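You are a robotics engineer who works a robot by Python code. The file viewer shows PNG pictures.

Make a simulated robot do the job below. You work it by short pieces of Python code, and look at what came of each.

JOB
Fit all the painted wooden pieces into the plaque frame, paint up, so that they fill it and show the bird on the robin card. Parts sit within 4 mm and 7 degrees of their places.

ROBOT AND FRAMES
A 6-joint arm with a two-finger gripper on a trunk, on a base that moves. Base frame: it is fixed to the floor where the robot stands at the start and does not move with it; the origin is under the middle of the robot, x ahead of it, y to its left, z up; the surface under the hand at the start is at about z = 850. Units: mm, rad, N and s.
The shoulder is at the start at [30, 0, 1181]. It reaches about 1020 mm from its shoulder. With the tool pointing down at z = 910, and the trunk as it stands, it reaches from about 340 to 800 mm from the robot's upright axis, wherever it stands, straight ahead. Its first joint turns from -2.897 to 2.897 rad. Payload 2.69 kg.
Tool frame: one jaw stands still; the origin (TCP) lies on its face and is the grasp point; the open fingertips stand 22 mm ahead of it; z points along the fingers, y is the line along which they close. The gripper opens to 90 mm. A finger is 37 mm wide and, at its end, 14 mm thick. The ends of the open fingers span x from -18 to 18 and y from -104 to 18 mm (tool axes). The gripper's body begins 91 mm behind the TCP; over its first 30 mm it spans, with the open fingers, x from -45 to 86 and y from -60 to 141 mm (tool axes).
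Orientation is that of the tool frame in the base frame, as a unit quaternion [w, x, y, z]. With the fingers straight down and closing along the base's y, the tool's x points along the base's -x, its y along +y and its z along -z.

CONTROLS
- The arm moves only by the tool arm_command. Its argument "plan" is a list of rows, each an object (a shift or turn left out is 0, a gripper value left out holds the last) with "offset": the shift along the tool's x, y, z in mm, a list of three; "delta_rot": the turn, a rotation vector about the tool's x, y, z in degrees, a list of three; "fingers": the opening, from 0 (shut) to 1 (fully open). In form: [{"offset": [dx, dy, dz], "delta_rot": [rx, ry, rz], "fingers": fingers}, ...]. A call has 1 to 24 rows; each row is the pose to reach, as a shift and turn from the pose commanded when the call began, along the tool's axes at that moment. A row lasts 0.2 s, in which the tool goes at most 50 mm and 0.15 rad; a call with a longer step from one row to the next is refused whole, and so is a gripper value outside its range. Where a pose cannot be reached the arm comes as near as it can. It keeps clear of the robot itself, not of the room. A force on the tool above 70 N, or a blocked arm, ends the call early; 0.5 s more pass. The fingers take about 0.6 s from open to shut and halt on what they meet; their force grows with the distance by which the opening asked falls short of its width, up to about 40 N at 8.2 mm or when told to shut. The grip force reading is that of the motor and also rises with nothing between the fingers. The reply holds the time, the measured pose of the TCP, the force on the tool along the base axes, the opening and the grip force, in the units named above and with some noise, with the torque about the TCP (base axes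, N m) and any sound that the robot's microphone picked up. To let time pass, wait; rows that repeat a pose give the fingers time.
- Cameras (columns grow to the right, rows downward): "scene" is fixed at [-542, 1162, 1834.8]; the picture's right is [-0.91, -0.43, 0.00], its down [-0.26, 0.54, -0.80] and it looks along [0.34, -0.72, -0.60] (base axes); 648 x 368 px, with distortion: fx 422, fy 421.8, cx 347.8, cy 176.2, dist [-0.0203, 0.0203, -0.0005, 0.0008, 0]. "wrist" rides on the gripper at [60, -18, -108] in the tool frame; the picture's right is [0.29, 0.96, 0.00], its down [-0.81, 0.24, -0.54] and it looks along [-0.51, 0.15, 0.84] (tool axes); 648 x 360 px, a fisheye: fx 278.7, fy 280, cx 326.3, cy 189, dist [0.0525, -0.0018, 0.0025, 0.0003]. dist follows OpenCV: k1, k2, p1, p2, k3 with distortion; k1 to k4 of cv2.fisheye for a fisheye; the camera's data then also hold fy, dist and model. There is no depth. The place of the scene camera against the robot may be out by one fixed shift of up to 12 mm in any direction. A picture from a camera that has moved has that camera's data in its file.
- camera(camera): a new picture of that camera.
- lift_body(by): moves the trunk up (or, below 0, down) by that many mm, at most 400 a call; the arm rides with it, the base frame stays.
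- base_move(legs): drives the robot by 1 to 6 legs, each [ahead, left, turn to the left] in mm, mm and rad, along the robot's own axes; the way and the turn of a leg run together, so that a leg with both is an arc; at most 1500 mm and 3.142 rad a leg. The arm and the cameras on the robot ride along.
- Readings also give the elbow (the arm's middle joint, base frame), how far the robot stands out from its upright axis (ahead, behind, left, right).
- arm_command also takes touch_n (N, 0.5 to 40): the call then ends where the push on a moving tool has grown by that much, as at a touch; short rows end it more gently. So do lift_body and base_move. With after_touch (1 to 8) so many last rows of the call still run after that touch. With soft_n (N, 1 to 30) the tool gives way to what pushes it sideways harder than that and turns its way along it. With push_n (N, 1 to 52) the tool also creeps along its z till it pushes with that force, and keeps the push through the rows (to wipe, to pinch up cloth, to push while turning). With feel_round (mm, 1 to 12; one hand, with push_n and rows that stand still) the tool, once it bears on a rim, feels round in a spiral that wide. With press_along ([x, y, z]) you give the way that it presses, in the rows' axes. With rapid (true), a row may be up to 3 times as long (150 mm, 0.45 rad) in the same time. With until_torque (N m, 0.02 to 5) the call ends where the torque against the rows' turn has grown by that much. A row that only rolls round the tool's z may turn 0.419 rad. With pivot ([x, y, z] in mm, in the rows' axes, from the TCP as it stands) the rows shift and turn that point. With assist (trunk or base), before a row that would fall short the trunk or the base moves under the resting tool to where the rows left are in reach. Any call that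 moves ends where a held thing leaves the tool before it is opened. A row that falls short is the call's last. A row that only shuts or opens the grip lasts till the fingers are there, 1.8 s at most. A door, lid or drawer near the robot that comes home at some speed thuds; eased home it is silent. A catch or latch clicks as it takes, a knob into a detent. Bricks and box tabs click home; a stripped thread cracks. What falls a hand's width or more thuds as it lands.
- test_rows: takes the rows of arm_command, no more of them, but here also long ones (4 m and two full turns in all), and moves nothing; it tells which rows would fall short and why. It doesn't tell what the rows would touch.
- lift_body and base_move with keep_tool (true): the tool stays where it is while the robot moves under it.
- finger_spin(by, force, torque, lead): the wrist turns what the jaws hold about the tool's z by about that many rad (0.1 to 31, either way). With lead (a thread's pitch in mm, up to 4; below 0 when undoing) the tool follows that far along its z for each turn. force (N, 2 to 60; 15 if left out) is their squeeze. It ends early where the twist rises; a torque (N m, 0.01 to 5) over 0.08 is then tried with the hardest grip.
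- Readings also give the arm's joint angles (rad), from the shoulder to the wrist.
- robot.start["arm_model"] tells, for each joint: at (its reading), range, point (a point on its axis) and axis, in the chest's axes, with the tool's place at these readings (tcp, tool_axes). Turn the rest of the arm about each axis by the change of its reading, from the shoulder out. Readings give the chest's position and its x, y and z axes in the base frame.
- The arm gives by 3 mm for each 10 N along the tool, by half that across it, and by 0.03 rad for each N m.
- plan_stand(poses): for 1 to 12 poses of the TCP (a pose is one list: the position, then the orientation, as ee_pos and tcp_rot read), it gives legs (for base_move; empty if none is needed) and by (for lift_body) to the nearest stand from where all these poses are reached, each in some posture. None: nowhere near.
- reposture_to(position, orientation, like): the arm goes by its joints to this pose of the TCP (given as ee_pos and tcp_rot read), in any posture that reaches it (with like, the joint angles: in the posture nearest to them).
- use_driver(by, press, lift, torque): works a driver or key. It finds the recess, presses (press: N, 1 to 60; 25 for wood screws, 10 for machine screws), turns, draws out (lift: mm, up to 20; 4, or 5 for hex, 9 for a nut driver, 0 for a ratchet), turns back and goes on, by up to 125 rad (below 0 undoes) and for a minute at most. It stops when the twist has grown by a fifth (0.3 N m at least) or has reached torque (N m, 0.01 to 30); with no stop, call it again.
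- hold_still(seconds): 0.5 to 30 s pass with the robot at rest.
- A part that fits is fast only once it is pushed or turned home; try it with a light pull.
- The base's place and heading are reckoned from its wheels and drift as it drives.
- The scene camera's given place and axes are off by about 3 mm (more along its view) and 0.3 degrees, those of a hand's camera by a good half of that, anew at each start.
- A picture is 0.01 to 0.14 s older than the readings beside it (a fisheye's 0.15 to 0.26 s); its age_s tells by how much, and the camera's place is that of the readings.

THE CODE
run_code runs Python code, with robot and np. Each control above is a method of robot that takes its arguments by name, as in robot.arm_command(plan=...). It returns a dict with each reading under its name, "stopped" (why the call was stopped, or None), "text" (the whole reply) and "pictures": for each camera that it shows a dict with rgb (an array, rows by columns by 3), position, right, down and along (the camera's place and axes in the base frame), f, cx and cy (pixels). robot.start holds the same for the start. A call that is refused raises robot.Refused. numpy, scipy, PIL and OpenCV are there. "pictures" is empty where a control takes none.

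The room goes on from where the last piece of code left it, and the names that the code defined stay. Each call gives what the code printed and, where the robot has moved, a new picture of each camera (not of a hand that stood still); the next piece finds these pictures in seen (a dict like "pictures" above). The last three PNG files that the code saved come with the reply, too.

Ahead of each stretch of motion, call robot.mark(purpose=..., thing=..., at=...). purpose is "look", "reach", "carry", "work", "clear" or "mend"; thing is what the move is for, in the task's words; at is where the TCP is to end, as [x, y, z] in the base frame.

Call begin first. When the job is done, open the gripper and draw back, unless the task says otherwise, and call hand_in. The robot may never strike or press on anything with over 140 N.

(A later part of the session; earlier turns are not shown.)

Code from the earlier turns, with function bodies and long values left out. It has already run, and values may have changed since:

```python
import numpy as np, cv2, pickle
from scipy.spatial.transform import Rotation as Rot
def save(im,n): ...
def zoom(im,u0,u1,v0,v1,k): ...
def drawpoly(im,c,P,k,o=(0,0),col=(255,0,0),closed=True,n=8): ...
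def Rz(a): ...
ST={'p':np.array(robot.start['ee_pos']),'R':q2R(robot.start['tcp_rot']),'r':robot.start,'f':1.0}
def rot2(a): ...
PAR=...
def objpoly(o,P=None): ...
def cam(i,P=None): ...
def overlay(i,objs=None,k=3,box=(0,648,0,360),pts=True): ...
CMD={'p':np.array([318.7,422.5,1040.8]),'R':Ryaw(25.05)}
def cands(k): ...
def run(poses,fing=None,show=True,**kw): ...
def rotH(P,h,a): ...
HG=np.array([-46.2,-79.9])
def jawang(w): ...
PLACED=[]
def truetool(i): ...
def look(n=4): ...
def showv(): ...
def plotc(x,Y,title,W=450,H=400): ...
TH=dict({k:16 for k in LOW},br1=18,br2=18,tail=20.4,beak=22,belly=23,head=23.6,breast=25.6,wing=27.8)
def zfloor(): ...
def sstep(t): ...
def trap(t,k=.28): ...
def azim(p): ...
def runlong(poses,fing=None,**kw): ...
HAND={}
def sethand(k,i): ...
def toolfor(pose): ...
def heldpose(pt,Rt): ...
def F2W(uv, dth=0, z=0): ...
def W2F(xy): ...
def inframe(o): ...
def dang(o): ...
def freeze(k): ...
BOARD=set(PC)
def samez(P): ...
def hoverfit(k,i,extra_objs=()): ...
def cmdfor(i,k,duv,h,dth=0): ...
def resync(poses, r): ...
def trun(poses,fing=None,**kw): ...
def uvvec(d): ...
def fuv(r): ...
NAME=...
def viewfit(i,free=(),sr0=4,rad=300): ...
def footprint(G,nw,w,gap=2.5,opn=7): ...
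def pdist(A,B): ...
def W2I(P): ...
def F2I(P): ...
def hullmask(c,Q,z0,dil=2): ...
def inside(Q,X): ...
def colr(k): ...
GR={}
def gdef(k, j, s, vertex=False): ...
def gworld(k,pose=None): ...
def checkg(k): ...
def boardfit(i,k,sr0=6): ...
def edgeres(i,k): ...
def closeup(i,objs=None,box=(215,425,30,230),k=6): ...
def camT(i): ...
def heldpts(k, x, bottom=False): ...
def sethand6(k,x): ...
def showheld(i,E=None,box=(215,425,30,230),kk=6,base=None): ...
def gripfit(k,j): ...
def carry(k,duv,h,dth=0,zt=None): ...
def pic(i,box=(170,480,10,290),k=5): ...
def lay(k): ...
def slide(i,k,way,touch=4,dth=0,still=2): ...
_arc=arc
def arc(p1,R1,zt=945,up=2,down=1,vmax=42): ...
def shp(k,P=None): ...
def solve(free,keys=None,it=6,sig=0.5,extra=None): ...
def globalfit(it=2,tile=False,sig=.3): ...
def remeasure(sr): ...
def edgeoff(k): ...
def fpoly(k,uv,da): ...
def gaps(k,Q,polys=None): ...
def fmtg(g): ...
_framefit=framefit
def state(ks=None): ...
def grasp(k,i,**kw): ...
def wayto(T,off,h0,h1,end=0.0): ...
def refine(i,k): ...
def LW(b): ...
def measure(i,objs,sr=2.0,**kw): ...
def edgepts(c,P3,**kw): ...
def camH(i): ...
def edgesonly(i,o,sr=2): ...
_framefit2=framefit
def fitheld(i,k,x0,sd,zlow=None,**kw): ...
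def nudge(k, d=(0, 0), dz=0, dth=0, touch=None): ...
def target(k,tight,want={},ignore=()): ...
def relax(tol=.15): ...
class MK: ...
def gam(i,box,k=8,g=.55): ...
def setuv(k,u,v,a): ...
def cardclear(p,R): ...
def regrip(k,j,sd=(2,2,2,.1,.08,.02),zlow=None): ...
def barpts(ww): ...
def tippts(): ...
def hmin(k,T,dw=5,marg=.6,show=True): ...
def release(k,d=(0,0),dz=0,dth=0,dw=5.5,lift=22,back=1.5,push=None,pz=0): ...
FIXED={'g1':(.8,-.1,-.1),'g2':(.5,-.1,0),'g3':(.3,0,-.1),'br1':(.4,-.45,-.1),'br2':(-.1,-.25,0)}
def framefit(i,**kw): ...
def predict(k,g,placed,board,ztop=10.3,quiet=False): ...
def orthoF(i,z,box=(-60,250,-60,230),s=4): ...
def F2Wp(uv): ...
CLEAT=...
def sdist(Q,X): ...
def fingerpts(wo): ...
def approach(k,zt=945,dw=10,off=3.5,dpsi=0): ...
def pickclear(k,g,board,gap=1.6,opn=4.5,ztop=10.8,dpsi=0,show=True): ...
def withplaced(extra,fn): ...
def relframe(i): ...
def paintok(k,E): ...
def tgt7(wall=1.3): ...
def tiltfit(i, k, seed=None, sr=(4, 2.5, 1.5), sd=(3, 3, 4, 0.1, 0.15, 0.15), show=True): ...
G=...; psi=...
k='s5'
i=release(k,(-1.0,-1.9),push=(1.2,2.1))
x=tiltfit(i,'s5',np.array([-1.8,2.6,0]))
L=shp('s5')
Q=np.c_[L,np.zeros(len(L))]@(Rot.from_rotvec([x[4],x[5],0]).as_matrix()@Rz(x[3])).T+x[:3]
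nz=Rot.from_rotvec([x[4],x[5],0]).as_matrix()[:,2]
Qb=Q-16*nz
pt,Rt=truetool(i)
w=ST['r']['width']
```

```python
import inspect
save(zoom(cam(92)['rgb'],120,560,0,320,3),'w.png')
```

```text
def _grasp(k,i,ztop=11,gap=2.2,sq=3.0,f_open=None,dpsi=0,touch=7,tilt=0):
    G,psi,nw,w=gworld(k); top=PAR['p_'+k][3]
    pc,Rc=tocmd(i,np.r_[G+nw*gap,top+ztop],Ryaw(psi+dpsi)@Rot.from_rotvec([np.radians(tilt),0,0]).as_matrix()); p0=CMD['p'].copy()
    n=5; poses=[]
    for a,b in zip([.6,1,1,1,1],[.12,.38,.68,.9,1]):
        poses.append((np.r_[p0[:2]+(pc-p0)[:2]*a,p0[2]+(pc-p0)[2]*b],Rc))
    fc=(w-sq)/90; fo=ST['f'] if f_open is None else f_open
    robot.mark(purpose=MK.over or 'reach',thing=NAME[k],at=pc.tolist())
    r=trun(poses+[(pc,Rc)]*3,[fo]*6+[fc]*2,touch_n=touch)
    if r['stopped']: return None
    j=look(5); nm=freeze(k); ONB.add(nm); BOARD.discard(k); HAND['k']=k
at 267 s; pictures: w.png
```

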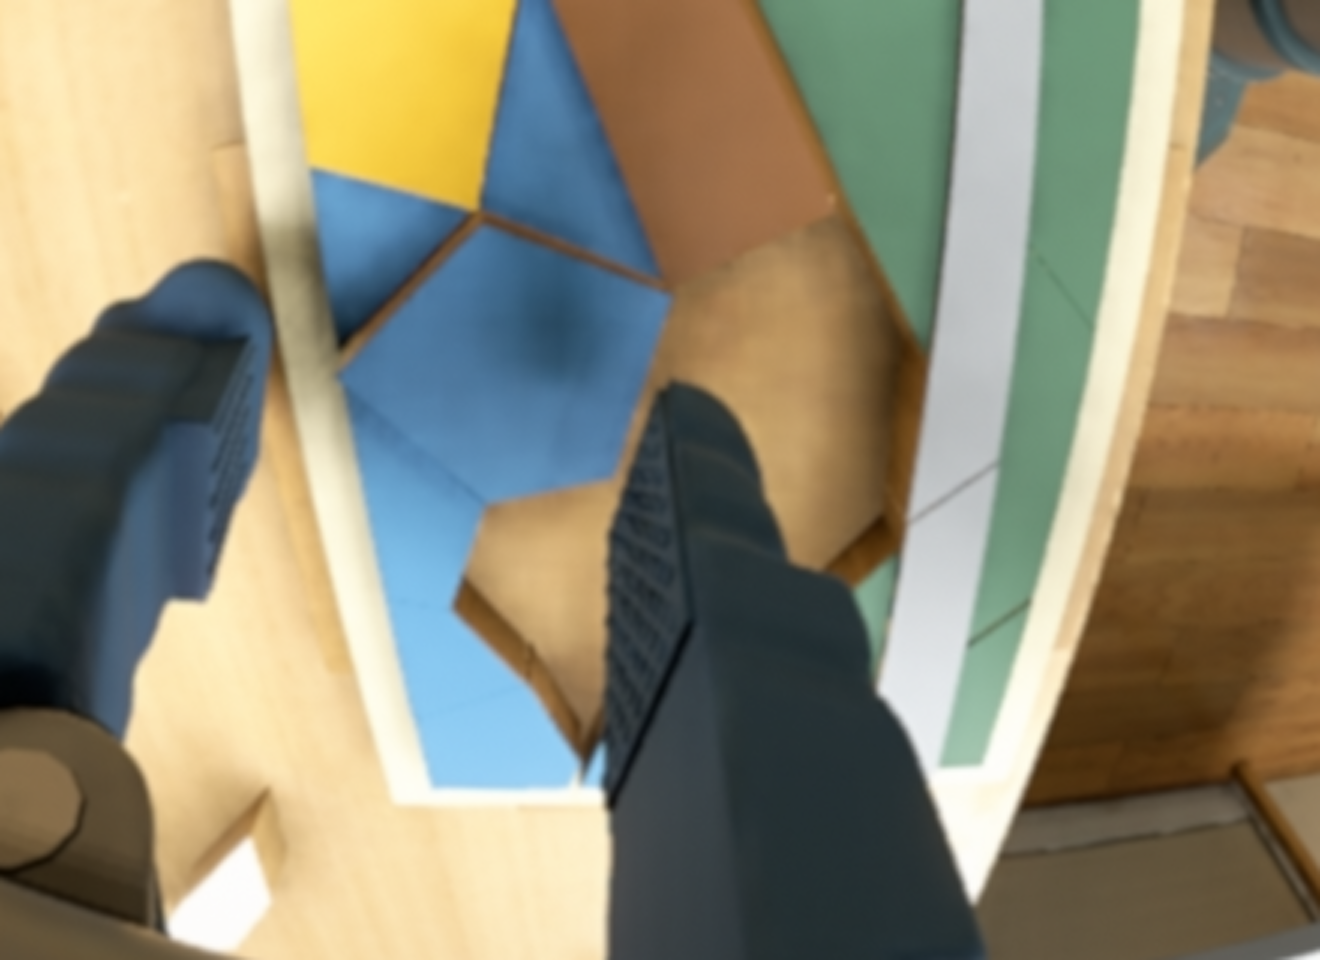

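```python
pt,Rt=truetool(92); yv=Rt[:,1].copy(); yv[2]=0; yv/=np.linalg.norm(yv)
p0=CMD['p'].copy(); R=CMD['R']
P=lambda dy,dz:(p0+yv*dy+[0,0,dz],R)
poses=[P(2.5,-2),P(4.5,-8),P(4.5,-16),P(5,-22),P(7,-23),P(9.3,-23),P(9.5,-23),P(9.5,-23)]
robot.mark(purpose='mend',thing=NAME['s5'],at=poses[-1][0].tolist())
r=trun(poses,touch_n=6); print(fuv(r))
i=look(5); PAR['v%d'%i]=PAR['v92'].copy()
save(zoom(cam(i)['rgb'],120,560,0,320,3),'w.png'); print(i,truetool(i)[0][2]-zfloor())
```

```text
t 269.4 p [409.5, 302.7, 906.9] yaw 85.70 tilt [-0.49 -0.14] F [-0.5, 0.1, 0.1] w 62.1 ff 0.1 q7 -0.834 stop None []
[-0.22 -0.46  0.1 ]
 view 93 tool [410.86 301.81 907.87] yaw 85.71 tilt [-0.58 -0.16] | -cmd [ 0.48 -1.57  0.21] [-0.17  0.22 -0.18] | read-cam [-1.36  0.89 -0.97]
93 37.13414270984458
at 269 s; pictures: scene, wrist, w.png
```

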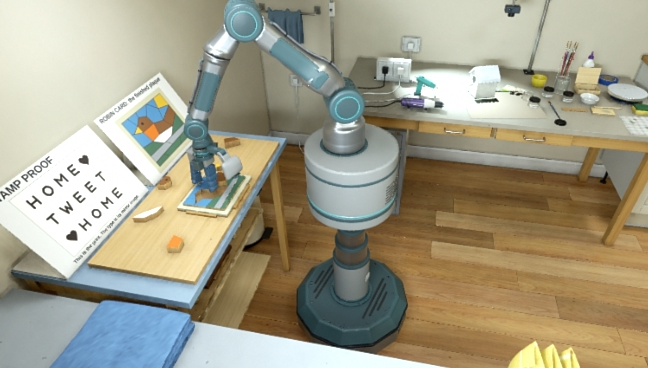

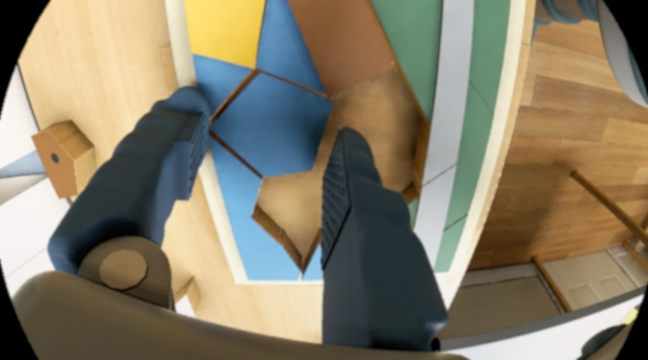

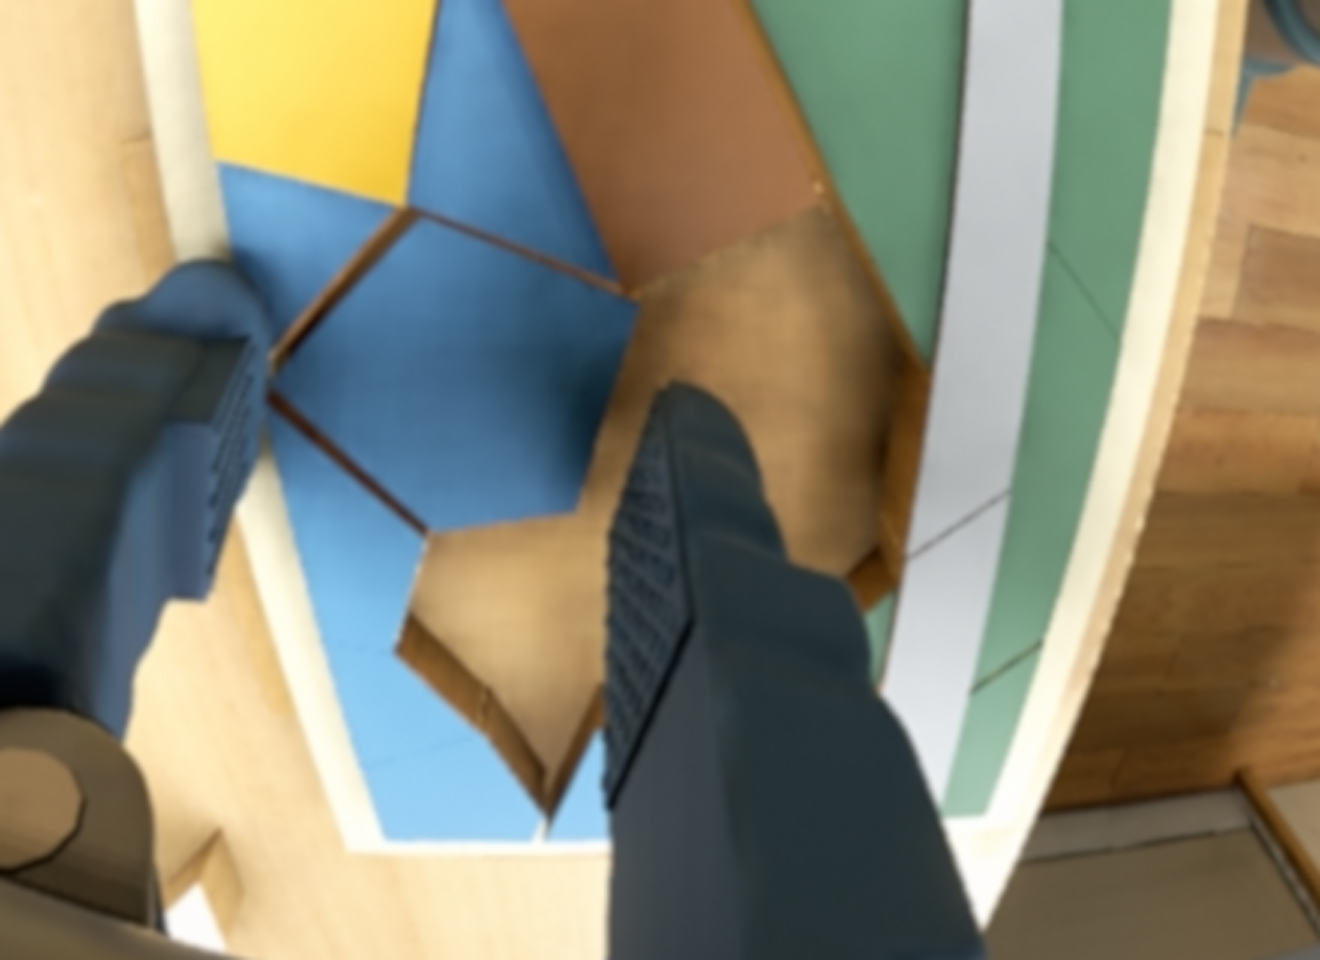

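```python
PLACED.remove('s5'); framefit(i,sr0=3); PLACED.append('s5')
x=tiltfit(i,'s5',np.array([-1,0.,0]))
pt,Rt=truetool(i); print(pt[2]-zfloor())
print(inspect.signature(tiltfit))
state(['s3','s4'])
```

```text
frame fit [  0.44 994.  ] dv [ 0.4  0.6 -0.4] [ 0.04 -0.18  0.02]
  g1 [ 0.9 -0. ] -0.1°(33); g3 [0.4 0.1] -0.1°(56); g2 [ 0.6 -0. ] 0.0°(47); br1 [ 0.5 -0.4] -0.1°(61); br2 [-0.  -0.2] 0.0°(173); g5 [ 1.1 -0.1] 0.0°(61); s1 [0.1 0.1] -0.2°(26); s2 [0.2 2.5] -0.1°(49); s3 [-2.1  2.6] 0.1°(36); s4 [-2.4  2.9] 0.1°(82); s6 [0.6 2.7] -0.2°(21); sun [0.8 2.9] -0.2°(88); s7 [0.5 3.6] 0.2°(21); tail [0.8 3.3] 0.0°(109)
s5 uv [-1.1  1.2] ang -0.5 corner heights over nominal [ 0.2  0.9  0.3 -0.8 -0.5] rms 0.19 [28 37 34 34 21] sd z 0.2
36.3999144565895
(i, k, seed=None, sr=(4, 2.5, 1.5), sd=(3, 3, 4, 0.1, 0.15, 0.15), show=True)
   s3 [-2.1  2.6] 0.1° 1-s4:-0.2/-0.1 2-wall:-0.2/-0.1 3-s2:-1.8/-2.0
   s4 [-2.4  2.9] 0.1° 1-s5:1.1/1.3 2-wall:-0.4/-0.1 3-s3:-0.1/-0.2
at 269 s; pictures: w.png
```

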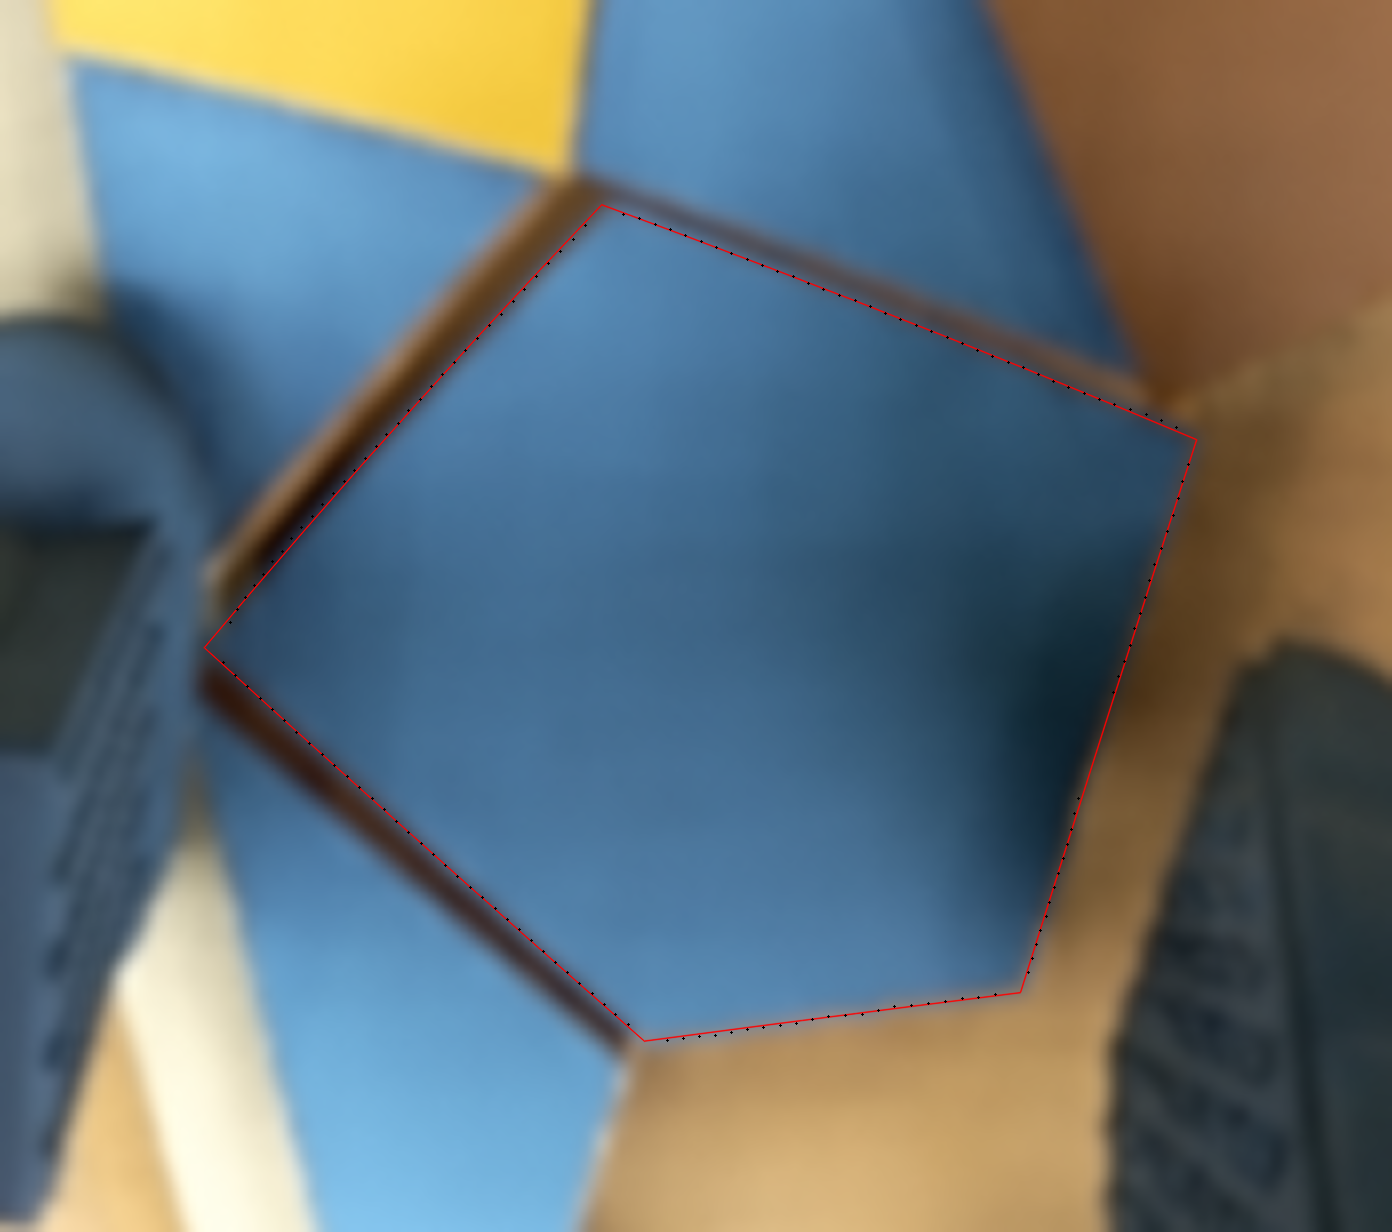

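```python
setuv('s5',-1.1,1.2,-.5); state(['s5'])
print(((objpoly('s5')-pt)@Rt).round(1))
T=target('s5',[1,2])
cands('beak')
for s in (10,12,14,16,19): 
    predict('beak',(1,s),PLACED,BOARD,ztop=11); pickclear('beak',(1,s),BOARD,2,6,11)
```

```text
s5 [-1.1  1.2] -0.5° 1-s7:0.9/0.7 2-s6:2.3/1.9 3-s4:2.7/2.1
[[-11.7  -6.2  20.3]
 [ 27.6  -6.2  20.4]
 [ 31.8 -43.5  20.2]
 [ -2.4 -64.2  19.9]
 [-23.1 -30.1  20.1]]
 target s5 [0.47 2.65 0.04] 1-s7:-0.0/0.1 2-s6:0.0/-0.0 3-s4:2.3/2.1
beak 0 F1 E1 len 30 cen s 17 [('F2', 22, (20.6))] pick yaw -42 place yaw 83 az 21
beak 1 E1 F2 len 22 cen s 11 [('F1', 12, (28.1))] pick yaw 70 place yaw -165 az 21
beak 2 F2 F1 len 30 cen s 13 [('E1', 8, (20.8))] pick yaw -179 place yaw -54 az 21
beak   (1, 10)        w 28 | pick r 514 q7  -49 fixed fo 1 moving fo 29 card 142 | place q7 -154 turn -105 h moving 3.9 s1 fixed 8.1 s3
beak (1, 10) 0 w 28.1 q7 -49 moving [('rim', 28.9)] fixed [('rightcleat', -4.8), ('rim', -1.3)]
beak   (1, 12)        w 28 | pick r 513 q7  -49 fixed fo 2 moving fo 31 card 143 | place q7 -154 turn -105 h moving 3.9 s1 fixed 8.1 s3
beak (1, 12) 0 w 28.1 q7 -49 moving [('rim', 30.5)] fixed [('rightcleat', -4.5), ('rim', 0.3)]
beak   (1, 14)        w 28 | pick r 511 q7  -49 fixed fo 4 moving fo 32 card 144 | place q7 -154 turn -105 h moving 3.9 s1 fixed 8.8 s3
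beak (1, 14) 0 w 28.1 q7 -49 moving [('rim', 32.2)] fixed [('rightcleat', -2.9), ('rim', 2.0)]
beak   (1, 16)        w 28 | pick r 510 q7  -49 fixed fo 6 moving fo 34 card 145 | place q7 -154 turn -105 h moving 3.9 s1 fixed 8.8 s3
beak (1, 16) 0 w 28.1 q7 -49 moving [('rim', 33.9)] fixed [('rightcleat', -1.2), ('rim', 3.7)]
beak   (1, 19)        w 28 | pick r 508 q7  -50 fixed fo 8 moving fo 37 card 147 | place q7 -154 turn -105 h moving 3.9 s1 fixed 8.8 s3
beak (1, 19) 0 w 28.1 q7 -50 moving [('rim', 36.4)] fixed [('rightcleat', 1.3), ('rim', 6.1)]
at 269 s; pictures: none, as the robot has not moved
```

```python
p0=CMD['p'].copy(); R=CMD['R']; d=uvvec((1.8,1.6))
b=p0-yv*6.1-uvvec((.6,-.2))
poses=[(p0*.5+b*.5,R),(b,R),(b+d*.6,R),(b+d,R),(b+d,R)]
robot.mark(purpose='mend',thing=NAME['s5'],at=poses[-1][0].tolist())
r=trun(poses,touch_n=3); print(fuv(r))
i=look(5); PAR['v%d'%i]=PAR['v93'].copy()
PLACED.remove('s5'); framefit(i,sr0=3); PLACED.append('s5')
x=tiltfit(i,'s5',np.array([0,2.,0])); pt,Rt=truetool(i); print(pt[2]-zfloor())
```

```text
t 270.8 p [416.0, 299.6, 906.0] yaw 85.70 tilt [-0.57 -0.06] F [0.3, 0.1, -0.3] w 62.1 ff 0.0 q7 -0.845 stop None []
[-0.02  0.32 -0.3 ]
 view 94 tool [417.8  299.32 906.53] yaw 85.77 tilt [-0.52 -0.1 ] | -cmd [-0.7  -2.87 -1.14] [-0.1   0.16 -0.12] | read-cam [-1.8   0.28 -0.53]
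 frame fit [   0.45 1037.  ] dv [ 0.2  1.7 -0.3] [-0.01 -0.08 -0.07]
  g1 [ 0.9 -0. ] -0.1°(32); g3 [0.4 0.1] -0.1°(59); g2 [ 0.6 -0. ] 0.0°(46); br1 [ 0.5 -0.4] -0.1°(74); br2 [-0.  -0.2] 0.0°(178); g4 [ 0.5 -0.3] -0.2°(6); g5 [ 1.1 -0.1] 0.0°(65); s1 [0.1 0.1] -0.2°(12); s2 [0.2 2.5] -0.1°(49); s3 [-2.1  2.5] 0.1°(36); s4 [-2.6  2.9] -0.1°(89); s6 [0.6 2.7] -0.2°(43); sun [0.8 2.9] -0.2°(94); s7 [0.5 3.6] 0.2°(11); tail [0.8 3.3] 0.0°(115)
s5 uv [-1.1  1.6] ang -0.7 corner heights over nominal [-0.4  0.1 -0.4 -1.1 -0.9] rms 0.19 [ 9 37 35 34 21] sd z 0.2
35.10726202334513
at 271 s; pictures: scene, wrist, w.png
```

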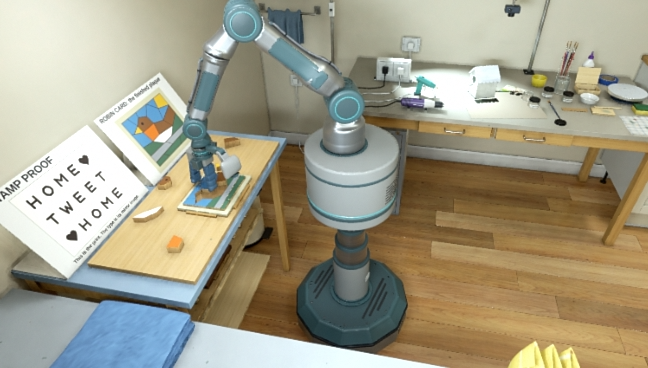

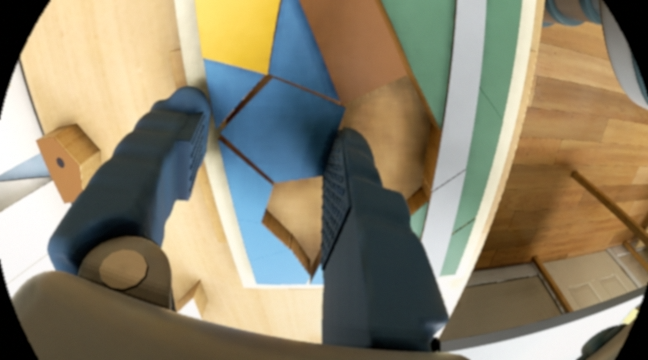

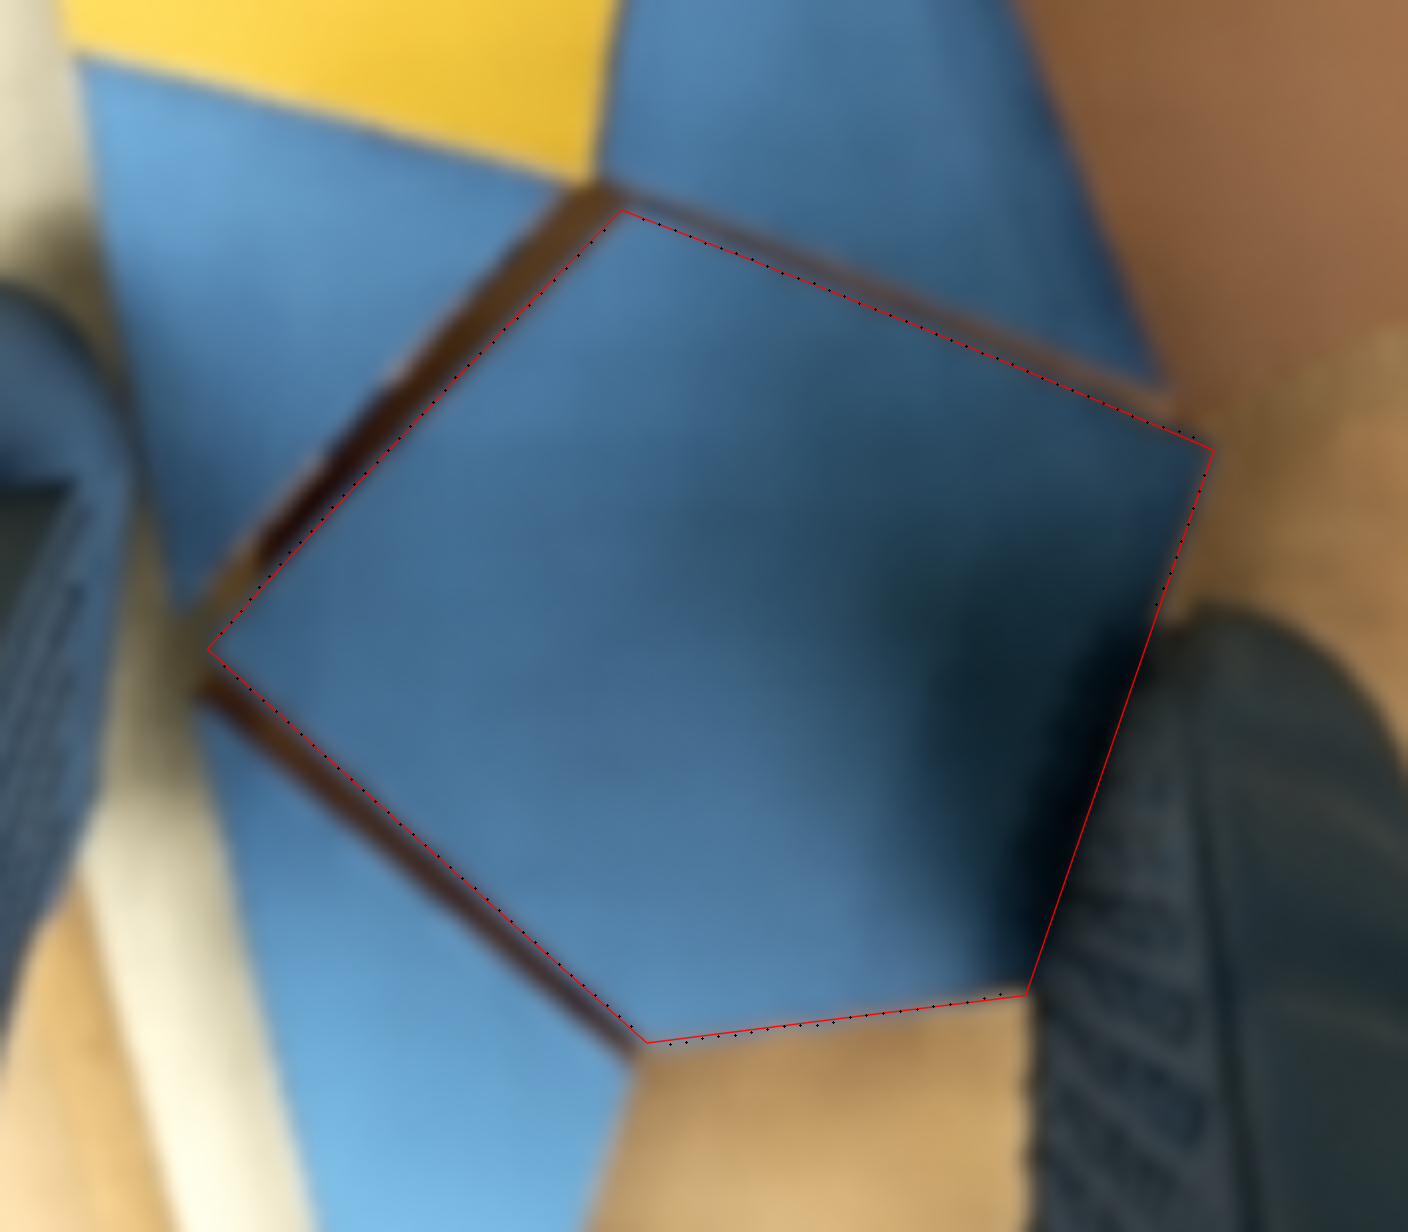

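```python
setuv('s5',-1.1,1.4,-.6); print(((objpoly('s5')-pt)@Rt).round(1)[:2])
p0=CMD['p'].copy(); d=uvvec((2.2,1.9))
poses=[(p0+d*.5,R),(p0+d,R),(p0+d,R)]
robot.mark(purpose='mend',thing=NAME['s5'],at=poses[-1][0].tolist())
r=trun(poses,touch_n=3); print(fuv(r))
i=look(5); PAR['v%d'%i]=PAR['v94'].copy()
PLACED.remove('s5'); framefit(i,sr0=3); PLACED.append('s5')
x=tiltfit(i,'s5',np.array([0,2.,0])); pt,Rt=truetool(i); print(pt[2]-zfloor())
```

```text
[[-12.8   0.3  19.1]
 [ 26.6   0.4  19.2]]
t 271.6 p [419.0, 298.2, 907.2] yaw 85.70 tilt [-0.57 -0.06] F [-0.6, -0.6, -0.4] w 62.1 ff 0.0 q7 -0.853 stop None []
[ 0.44 -0.73 -0.4 ]
 view 95 tool [419.62 297.29 906.32] yaw 85.69 tilt [-0.61 -0.12] | -cmd [-1.26 -3.23 -1.34] [-0.13  0.26 -0.2 ] | read-cam [-0.62  0.91  0.88]
 frame fit [   0.45 1084.  ] dv [0.8 1.  0. ] [ 0.05 -0.05  0.02]
  g1 [ 0.9 -0. ] -0.1°(32); g3 [0.4 0.1] -0.1°(62); g2 [ 0.6 -0. ] 0.0°(45); br1 [ 0.5 -0.4] -0.1°(72); br2 [-0.  -0.2] 0.0°(182); g4 [ 0.5 -0.3] -0.2°(7); g5 [ 1.1 -0.1] 0.0°(68); s1 [0.1 0.1] -0.2°(9); s2 [0.2 2.5] -0.1°(48); s3 [-2.1  2.6] 0.2°(35); s4 [-2.8  3. ] -0.2°(88); s6 [0.6 2.7] -0.2°(66); sun [0.8 2.9] -0.2°(100); s7 [0.5 3.6] 0.2°(15); tail [0.8 3.3] 0.0°(127)
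s5 uv [-0.6  3.4] ang -0.6 corner heights over nominal [-2.  -2.3 -2.6 -2.5 -2.1] rms 0.16 [ 7 36 35 34 21] sd z 0.2
35.301841201482716
at 272 s; pictures: scene, wrist, w.png
```

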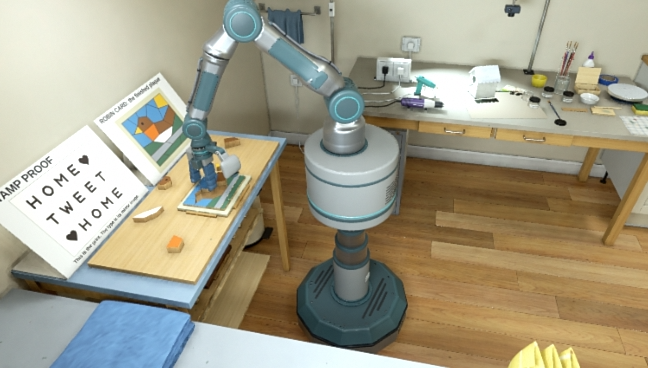

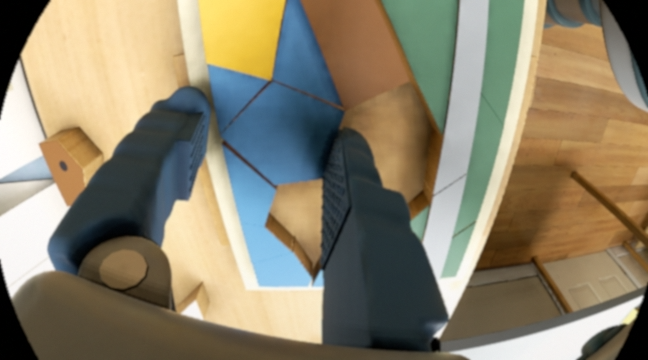

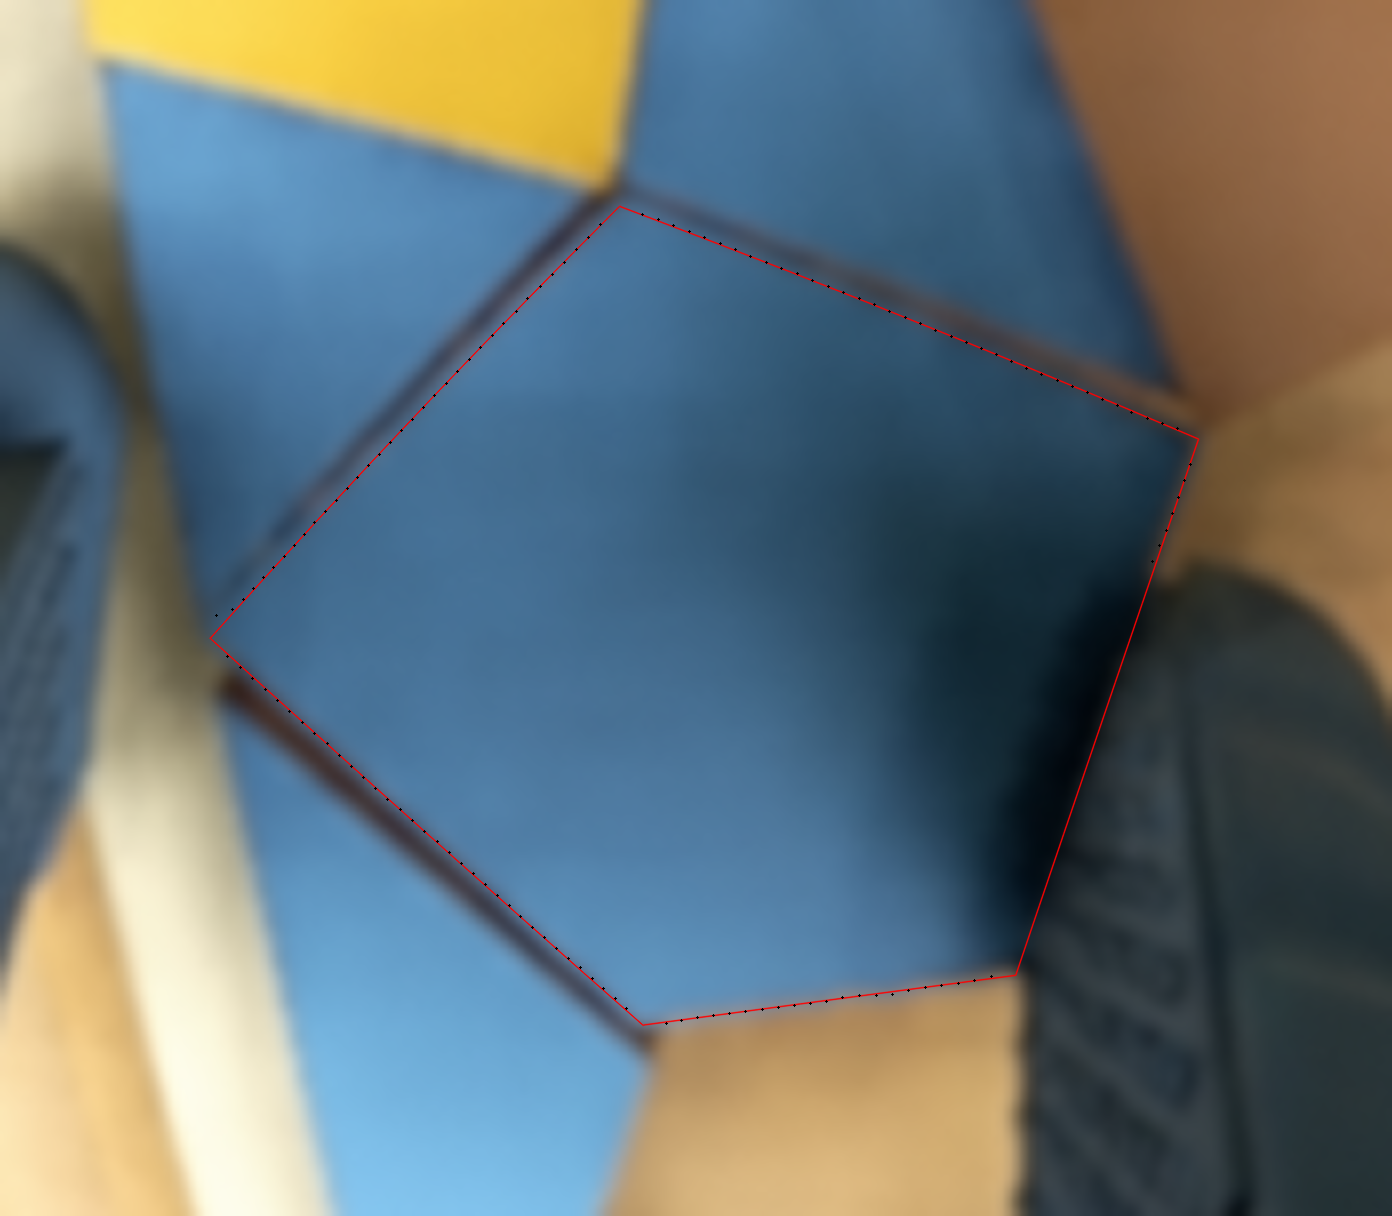

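```python
setuv('s5',-.1,2.7,-.5); FIXED.add('s5') if isinstance(FIXED,set) else FIXED.append('s5')
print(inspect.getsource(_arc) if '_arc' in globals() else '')
p0=CMD['p'].copy(); R=CMD['R']
poses=[(p0+yv*1.2+[0,0,1],R),(p0+yv*2+[0,0,10],R),(p0+yv*2+[0,0,22],R)]
k='beak'; GR[k]=(1,19)
G,psi,nw,w=gworld(k); print(G,psi,w,PAR['p_beak'])
print(MK.over)
```

```text
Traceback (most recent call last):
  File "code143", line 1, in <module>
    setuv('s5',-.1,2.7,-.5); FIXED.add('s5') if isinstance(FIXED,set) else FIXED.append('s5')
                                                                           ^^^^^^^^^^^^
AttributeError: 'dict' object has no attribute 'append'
at 272 s; pictures: none, as the robot has not moved
```

```python
print(FIXED)
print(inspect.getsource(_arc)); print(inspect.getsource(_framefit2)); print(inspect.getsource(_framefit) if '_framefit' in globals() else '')
k='beak'; GR[k]=(1,19)
G,psi,nw,w=gworld(k); print(G,psi,w,PAR['p_beak'])
print(MK.over)
```

```text
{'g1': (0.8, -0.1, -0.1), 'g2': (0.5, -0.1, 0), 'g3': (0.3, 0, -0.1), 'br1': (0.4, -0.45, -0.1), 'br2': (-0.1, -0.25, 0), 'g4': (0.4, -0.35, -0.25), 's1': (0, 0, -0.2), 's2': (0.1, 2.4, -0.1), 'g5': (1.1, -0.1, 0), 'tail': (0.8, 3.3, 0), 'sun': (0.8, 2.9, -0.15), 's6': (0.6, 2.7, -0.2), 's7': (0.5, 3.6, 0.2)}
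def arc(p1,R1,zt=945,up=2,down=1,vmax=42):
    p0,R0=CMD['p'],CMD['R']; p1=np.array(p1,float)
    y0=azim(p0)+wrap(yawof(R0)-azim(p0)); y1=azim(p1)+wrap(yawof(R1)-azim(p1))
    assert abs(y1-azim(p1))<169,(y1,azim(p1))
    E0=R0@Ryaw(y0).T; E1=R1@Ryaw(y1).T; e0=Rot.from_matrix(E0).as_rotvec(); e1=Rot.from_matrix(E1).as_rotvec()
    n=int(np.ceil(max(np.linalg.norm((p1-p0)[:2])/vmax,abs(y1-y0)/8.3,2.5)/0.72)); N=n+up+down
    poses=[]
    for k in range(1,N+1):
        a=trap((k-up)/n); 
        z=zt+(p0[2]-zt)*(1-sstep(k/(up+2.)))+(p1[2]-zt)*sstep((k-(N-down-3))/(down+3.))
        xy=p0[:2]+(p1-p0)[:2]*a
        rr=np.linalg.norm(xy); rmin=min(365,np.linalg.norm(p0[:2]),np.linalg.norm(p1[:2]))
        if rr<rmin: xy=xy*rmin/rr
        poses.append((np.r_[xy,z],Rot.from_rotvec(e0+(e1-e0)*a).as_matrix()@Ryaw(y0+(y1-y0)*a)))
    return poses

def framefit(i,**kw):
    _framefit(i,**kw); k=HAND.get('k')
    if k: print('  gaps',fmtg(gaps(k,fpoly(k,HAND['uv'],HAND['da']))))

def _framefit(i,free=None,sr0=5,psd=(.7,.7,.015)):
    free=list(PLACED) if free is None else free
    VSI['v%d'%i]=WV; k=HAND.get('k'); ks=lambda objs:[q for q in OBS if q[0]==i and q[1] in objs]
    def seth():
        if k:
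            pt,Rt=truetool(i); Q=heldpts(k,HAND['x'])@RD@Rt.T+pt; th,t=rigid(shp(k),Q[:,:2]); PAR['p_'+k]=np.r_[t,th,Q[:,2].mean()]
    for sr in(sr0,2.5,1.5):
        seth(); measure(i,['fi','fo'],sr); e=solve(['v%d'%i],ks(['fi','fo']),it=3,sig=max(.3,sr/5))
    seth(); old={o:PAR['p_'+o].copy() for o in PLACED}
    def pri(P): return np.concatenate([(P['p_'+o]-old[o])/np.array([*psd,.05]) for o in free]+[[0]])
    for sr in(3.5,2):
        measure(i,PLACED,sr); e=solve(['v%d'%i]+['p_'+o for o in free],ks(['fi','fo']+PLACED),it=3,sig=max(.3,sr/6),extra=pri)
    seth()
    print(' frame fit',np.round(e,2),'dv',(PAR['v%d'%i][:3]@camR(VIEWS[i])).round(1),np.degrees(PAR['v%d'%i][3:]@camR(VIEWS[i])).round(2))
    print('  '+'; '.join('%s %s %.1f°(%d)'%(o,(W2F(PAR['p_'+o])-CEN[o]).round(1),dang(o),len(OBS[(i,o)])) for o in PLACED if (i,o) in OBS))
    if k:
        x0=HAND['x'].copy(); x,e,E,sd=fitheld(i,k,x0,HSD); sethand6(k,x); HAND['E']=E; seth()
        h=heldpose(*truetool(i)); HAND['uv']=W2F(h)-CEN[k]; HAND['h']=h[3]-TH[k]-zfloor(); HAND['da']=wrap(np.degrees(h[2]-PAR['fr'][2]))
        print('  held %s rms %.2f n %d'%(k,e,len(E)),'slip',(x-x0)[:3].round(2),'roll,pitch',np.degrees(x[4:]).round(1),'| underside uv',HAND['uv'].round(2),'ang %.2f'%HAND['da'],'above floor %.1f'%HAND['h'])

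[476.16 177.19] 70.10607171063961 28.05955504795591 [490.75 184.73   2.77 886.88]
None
at 272 s; pictures: none, as the robot has not moved
```

```python
FIXED['s5']=(-.1,2.7,-.5)
p0=CMD['p'].copy(); R=CMD['R']
poses=[(p0+yv*1.6+[0,0,1],R),(p0+yv*2+[0,0,10],R),(p0+yv*2+[0,0,24],R)]
robot.mark(purpose='clear',thing=NAME['s5'],at=poses[-1][0].tolist()); run(poses)
i=approach(k,dw=8,off=2.5); refine(i,k); save(overlay(i),'w.png')
```

```text
t 272.6 p [417.6, 301.3, 929.6] yaw 85.70 tilt [-0.49  0.02] F [0.5, 0.0, 0.2] w 62.1 ff 0.0 q7 -0.845 stop None []
t 274.3 p [472.7, 177.8, 921.3] yaw 70.05 tilt [0.25 0.04] F [0.2, 0.5, -0.2] w 36.0 ff 0.0 q7 -0.84 stop None []
 view 96 tool [473.82 176.8  920.59] yaw 69.94 tilt [ 0.07 -0.02] | -cmd [ 0.02 -1.24 -2.09] [-0.02 -0.07 -0.16] | read-cam [-1.12  1.    0.71]
 fit [   0.35 1743.  ] beak pts 39 edge res mm {0: -0.03, 1: -0.25, 2: -0.03} moved [0.05 0.02 0.06] dv [-0.4 -0.1  0.7]
 in tool [[-8.7, -30.5, 34.4], [-20.2, -2.4, 34.4], [2.0, -2.5, 34.4]]
 global [   0.23 8960.  ] fd [190.02 152.09 220.68 183.06] beak {0: -0.04, 1: -0.19, 2: -0.03} top 21.9 edge off [[-0.2, 0.2], [0.1, -0.2], [0.2, 0.1]]
at 274 s; pictures: scene, wrist, w.png
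```

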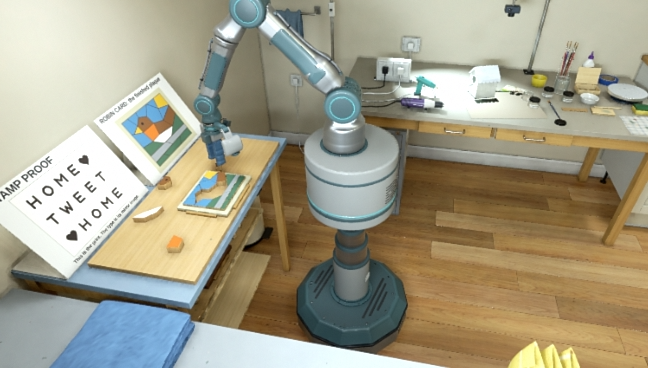

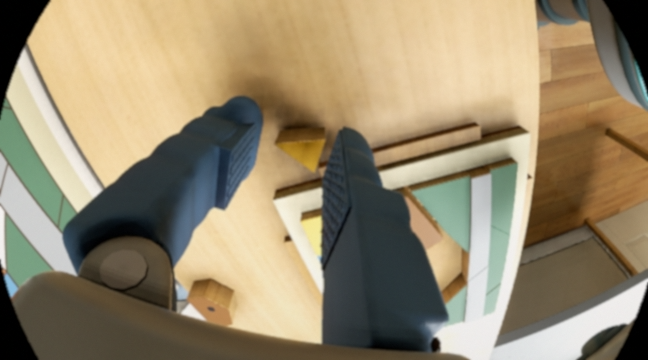

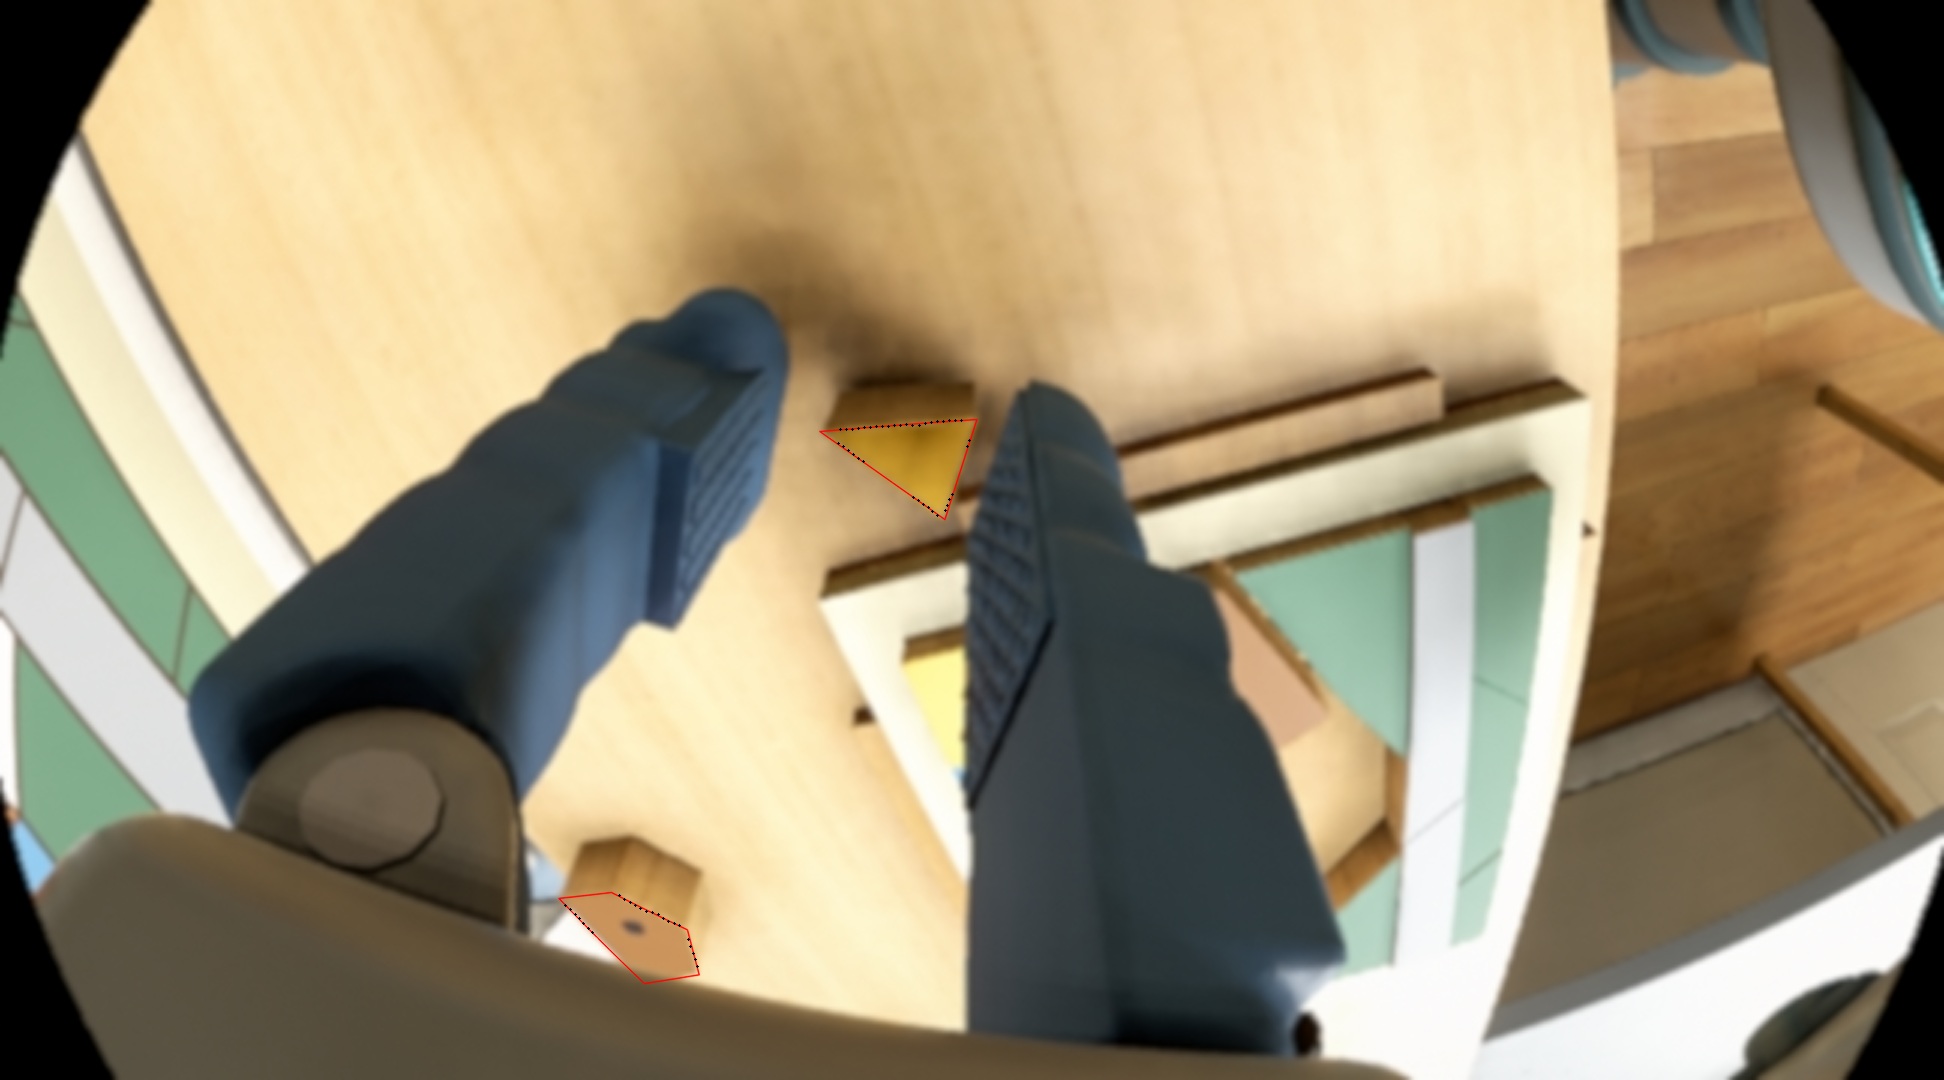

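```python
c=cam(i); b=(250,500,90,220); kk=5; im=zoom(c['rgb'],*b,kk); o0=np.array([b[0],b[2]])
drawpoly(im,c,np.c_[CLEAT['rightcleat'],np.full(4,873.5)],kk,o0); drawpoly(im,c,objpoly('fo'),kk,o0)
save(im,'w.png')
pt,Rt=truetool(i); print(((np.c_[CLEAT['rightcleat'],np.full(4,873.5)]-pt)@Rt).round(1))
for s in (17,19,20): pickclear('beak',(1,s),BOARD,2,6,11)
print(TH['beak'])
```

```text
[[ 30.   98.4  47.7]
 [ 39.1  92.2  47.7]
 [-23.9  -0.4  47.9]
 [-33.    5.8  47.9]]
beak (1, 17) 0 w 27.9 q7 -49 moving [('rim', 34.7)] fixed [('rightcleat', -0.4), ('rim', 4.5)]
beak (1, 19) 0 w 27.9 q7 -50 moving [('rim', 36.3)] fixed [('rightcleat', 1.3), ('rim', 6.1)]
beak (1, 20) 0 w 27.9 q7 -50 moving [('rim', 37.1)] fixed [('rightcleat', 2.1), ('rim', 7.0)]
22
at 274 s; pictures: w.png
```

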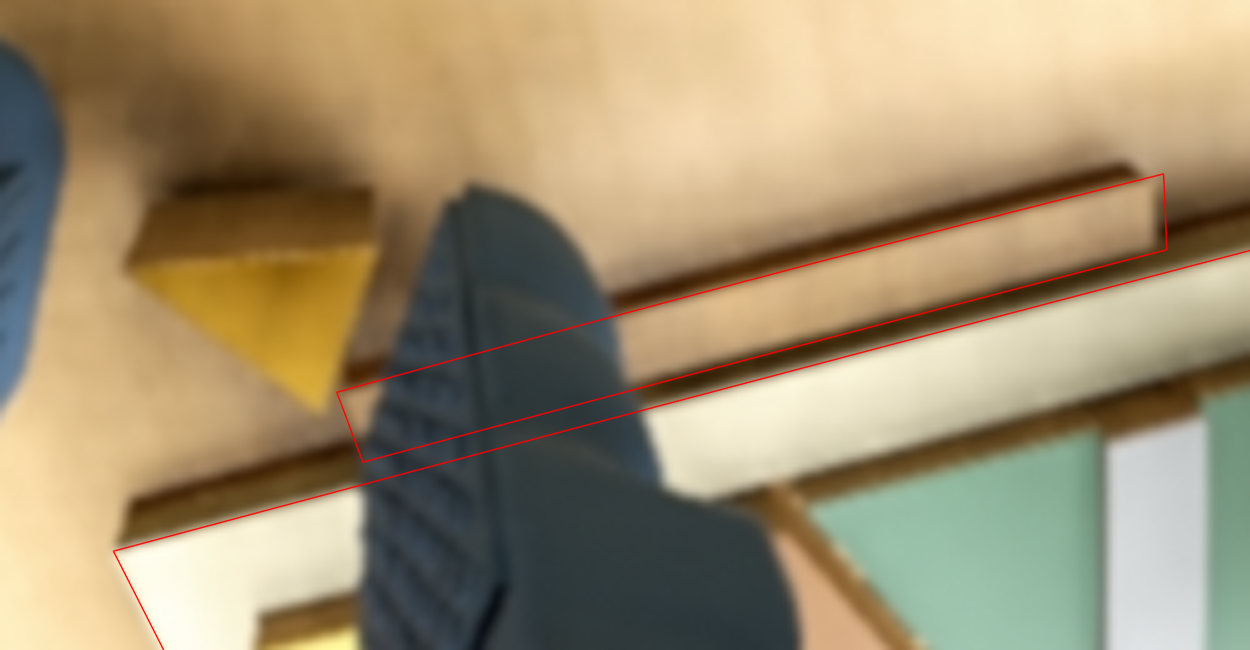

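```python
GR[k]=(1,19.5); j=grasp(k,i,ztop=11.3,gap=1.8,sq=4)
```

```text
t 276.4 p [473.9, 178.6, 899.8] yaw 70.05 tilt [ 0.16 -0.03] F [-0.2, -0.3, 0.2] w 26.5 ff 10.6 q7 -0.836 stop None []
 view 97 tool [474.98 175.97 898.41] yaw 70.07 tilt [ 0.12 -0.1 ] | -cmd [ 0.2  -2.62 -1.06] [-0.09 -0.21 -0.17] | read-cam [-1.08  2.63  1.39]
 held [ 0.17 19.  ] {0: -0.01, 2: -0.01} in tool [[-10.0, -26.8, 12.4], [-21.5, 1.2, 12.3], [0.8, 1.1, 12.3]]
 grip: rms 0.17 n 19 t [ 14.34  -9.94 -11.97] roll,pitch [-1.4 -0.1] sd [0.33 0.21 0.52] [1.3 1.2 1.1] top z [11.6 12.2 12.3]
at 276 s; pictures: scene, wrist, w.png
```

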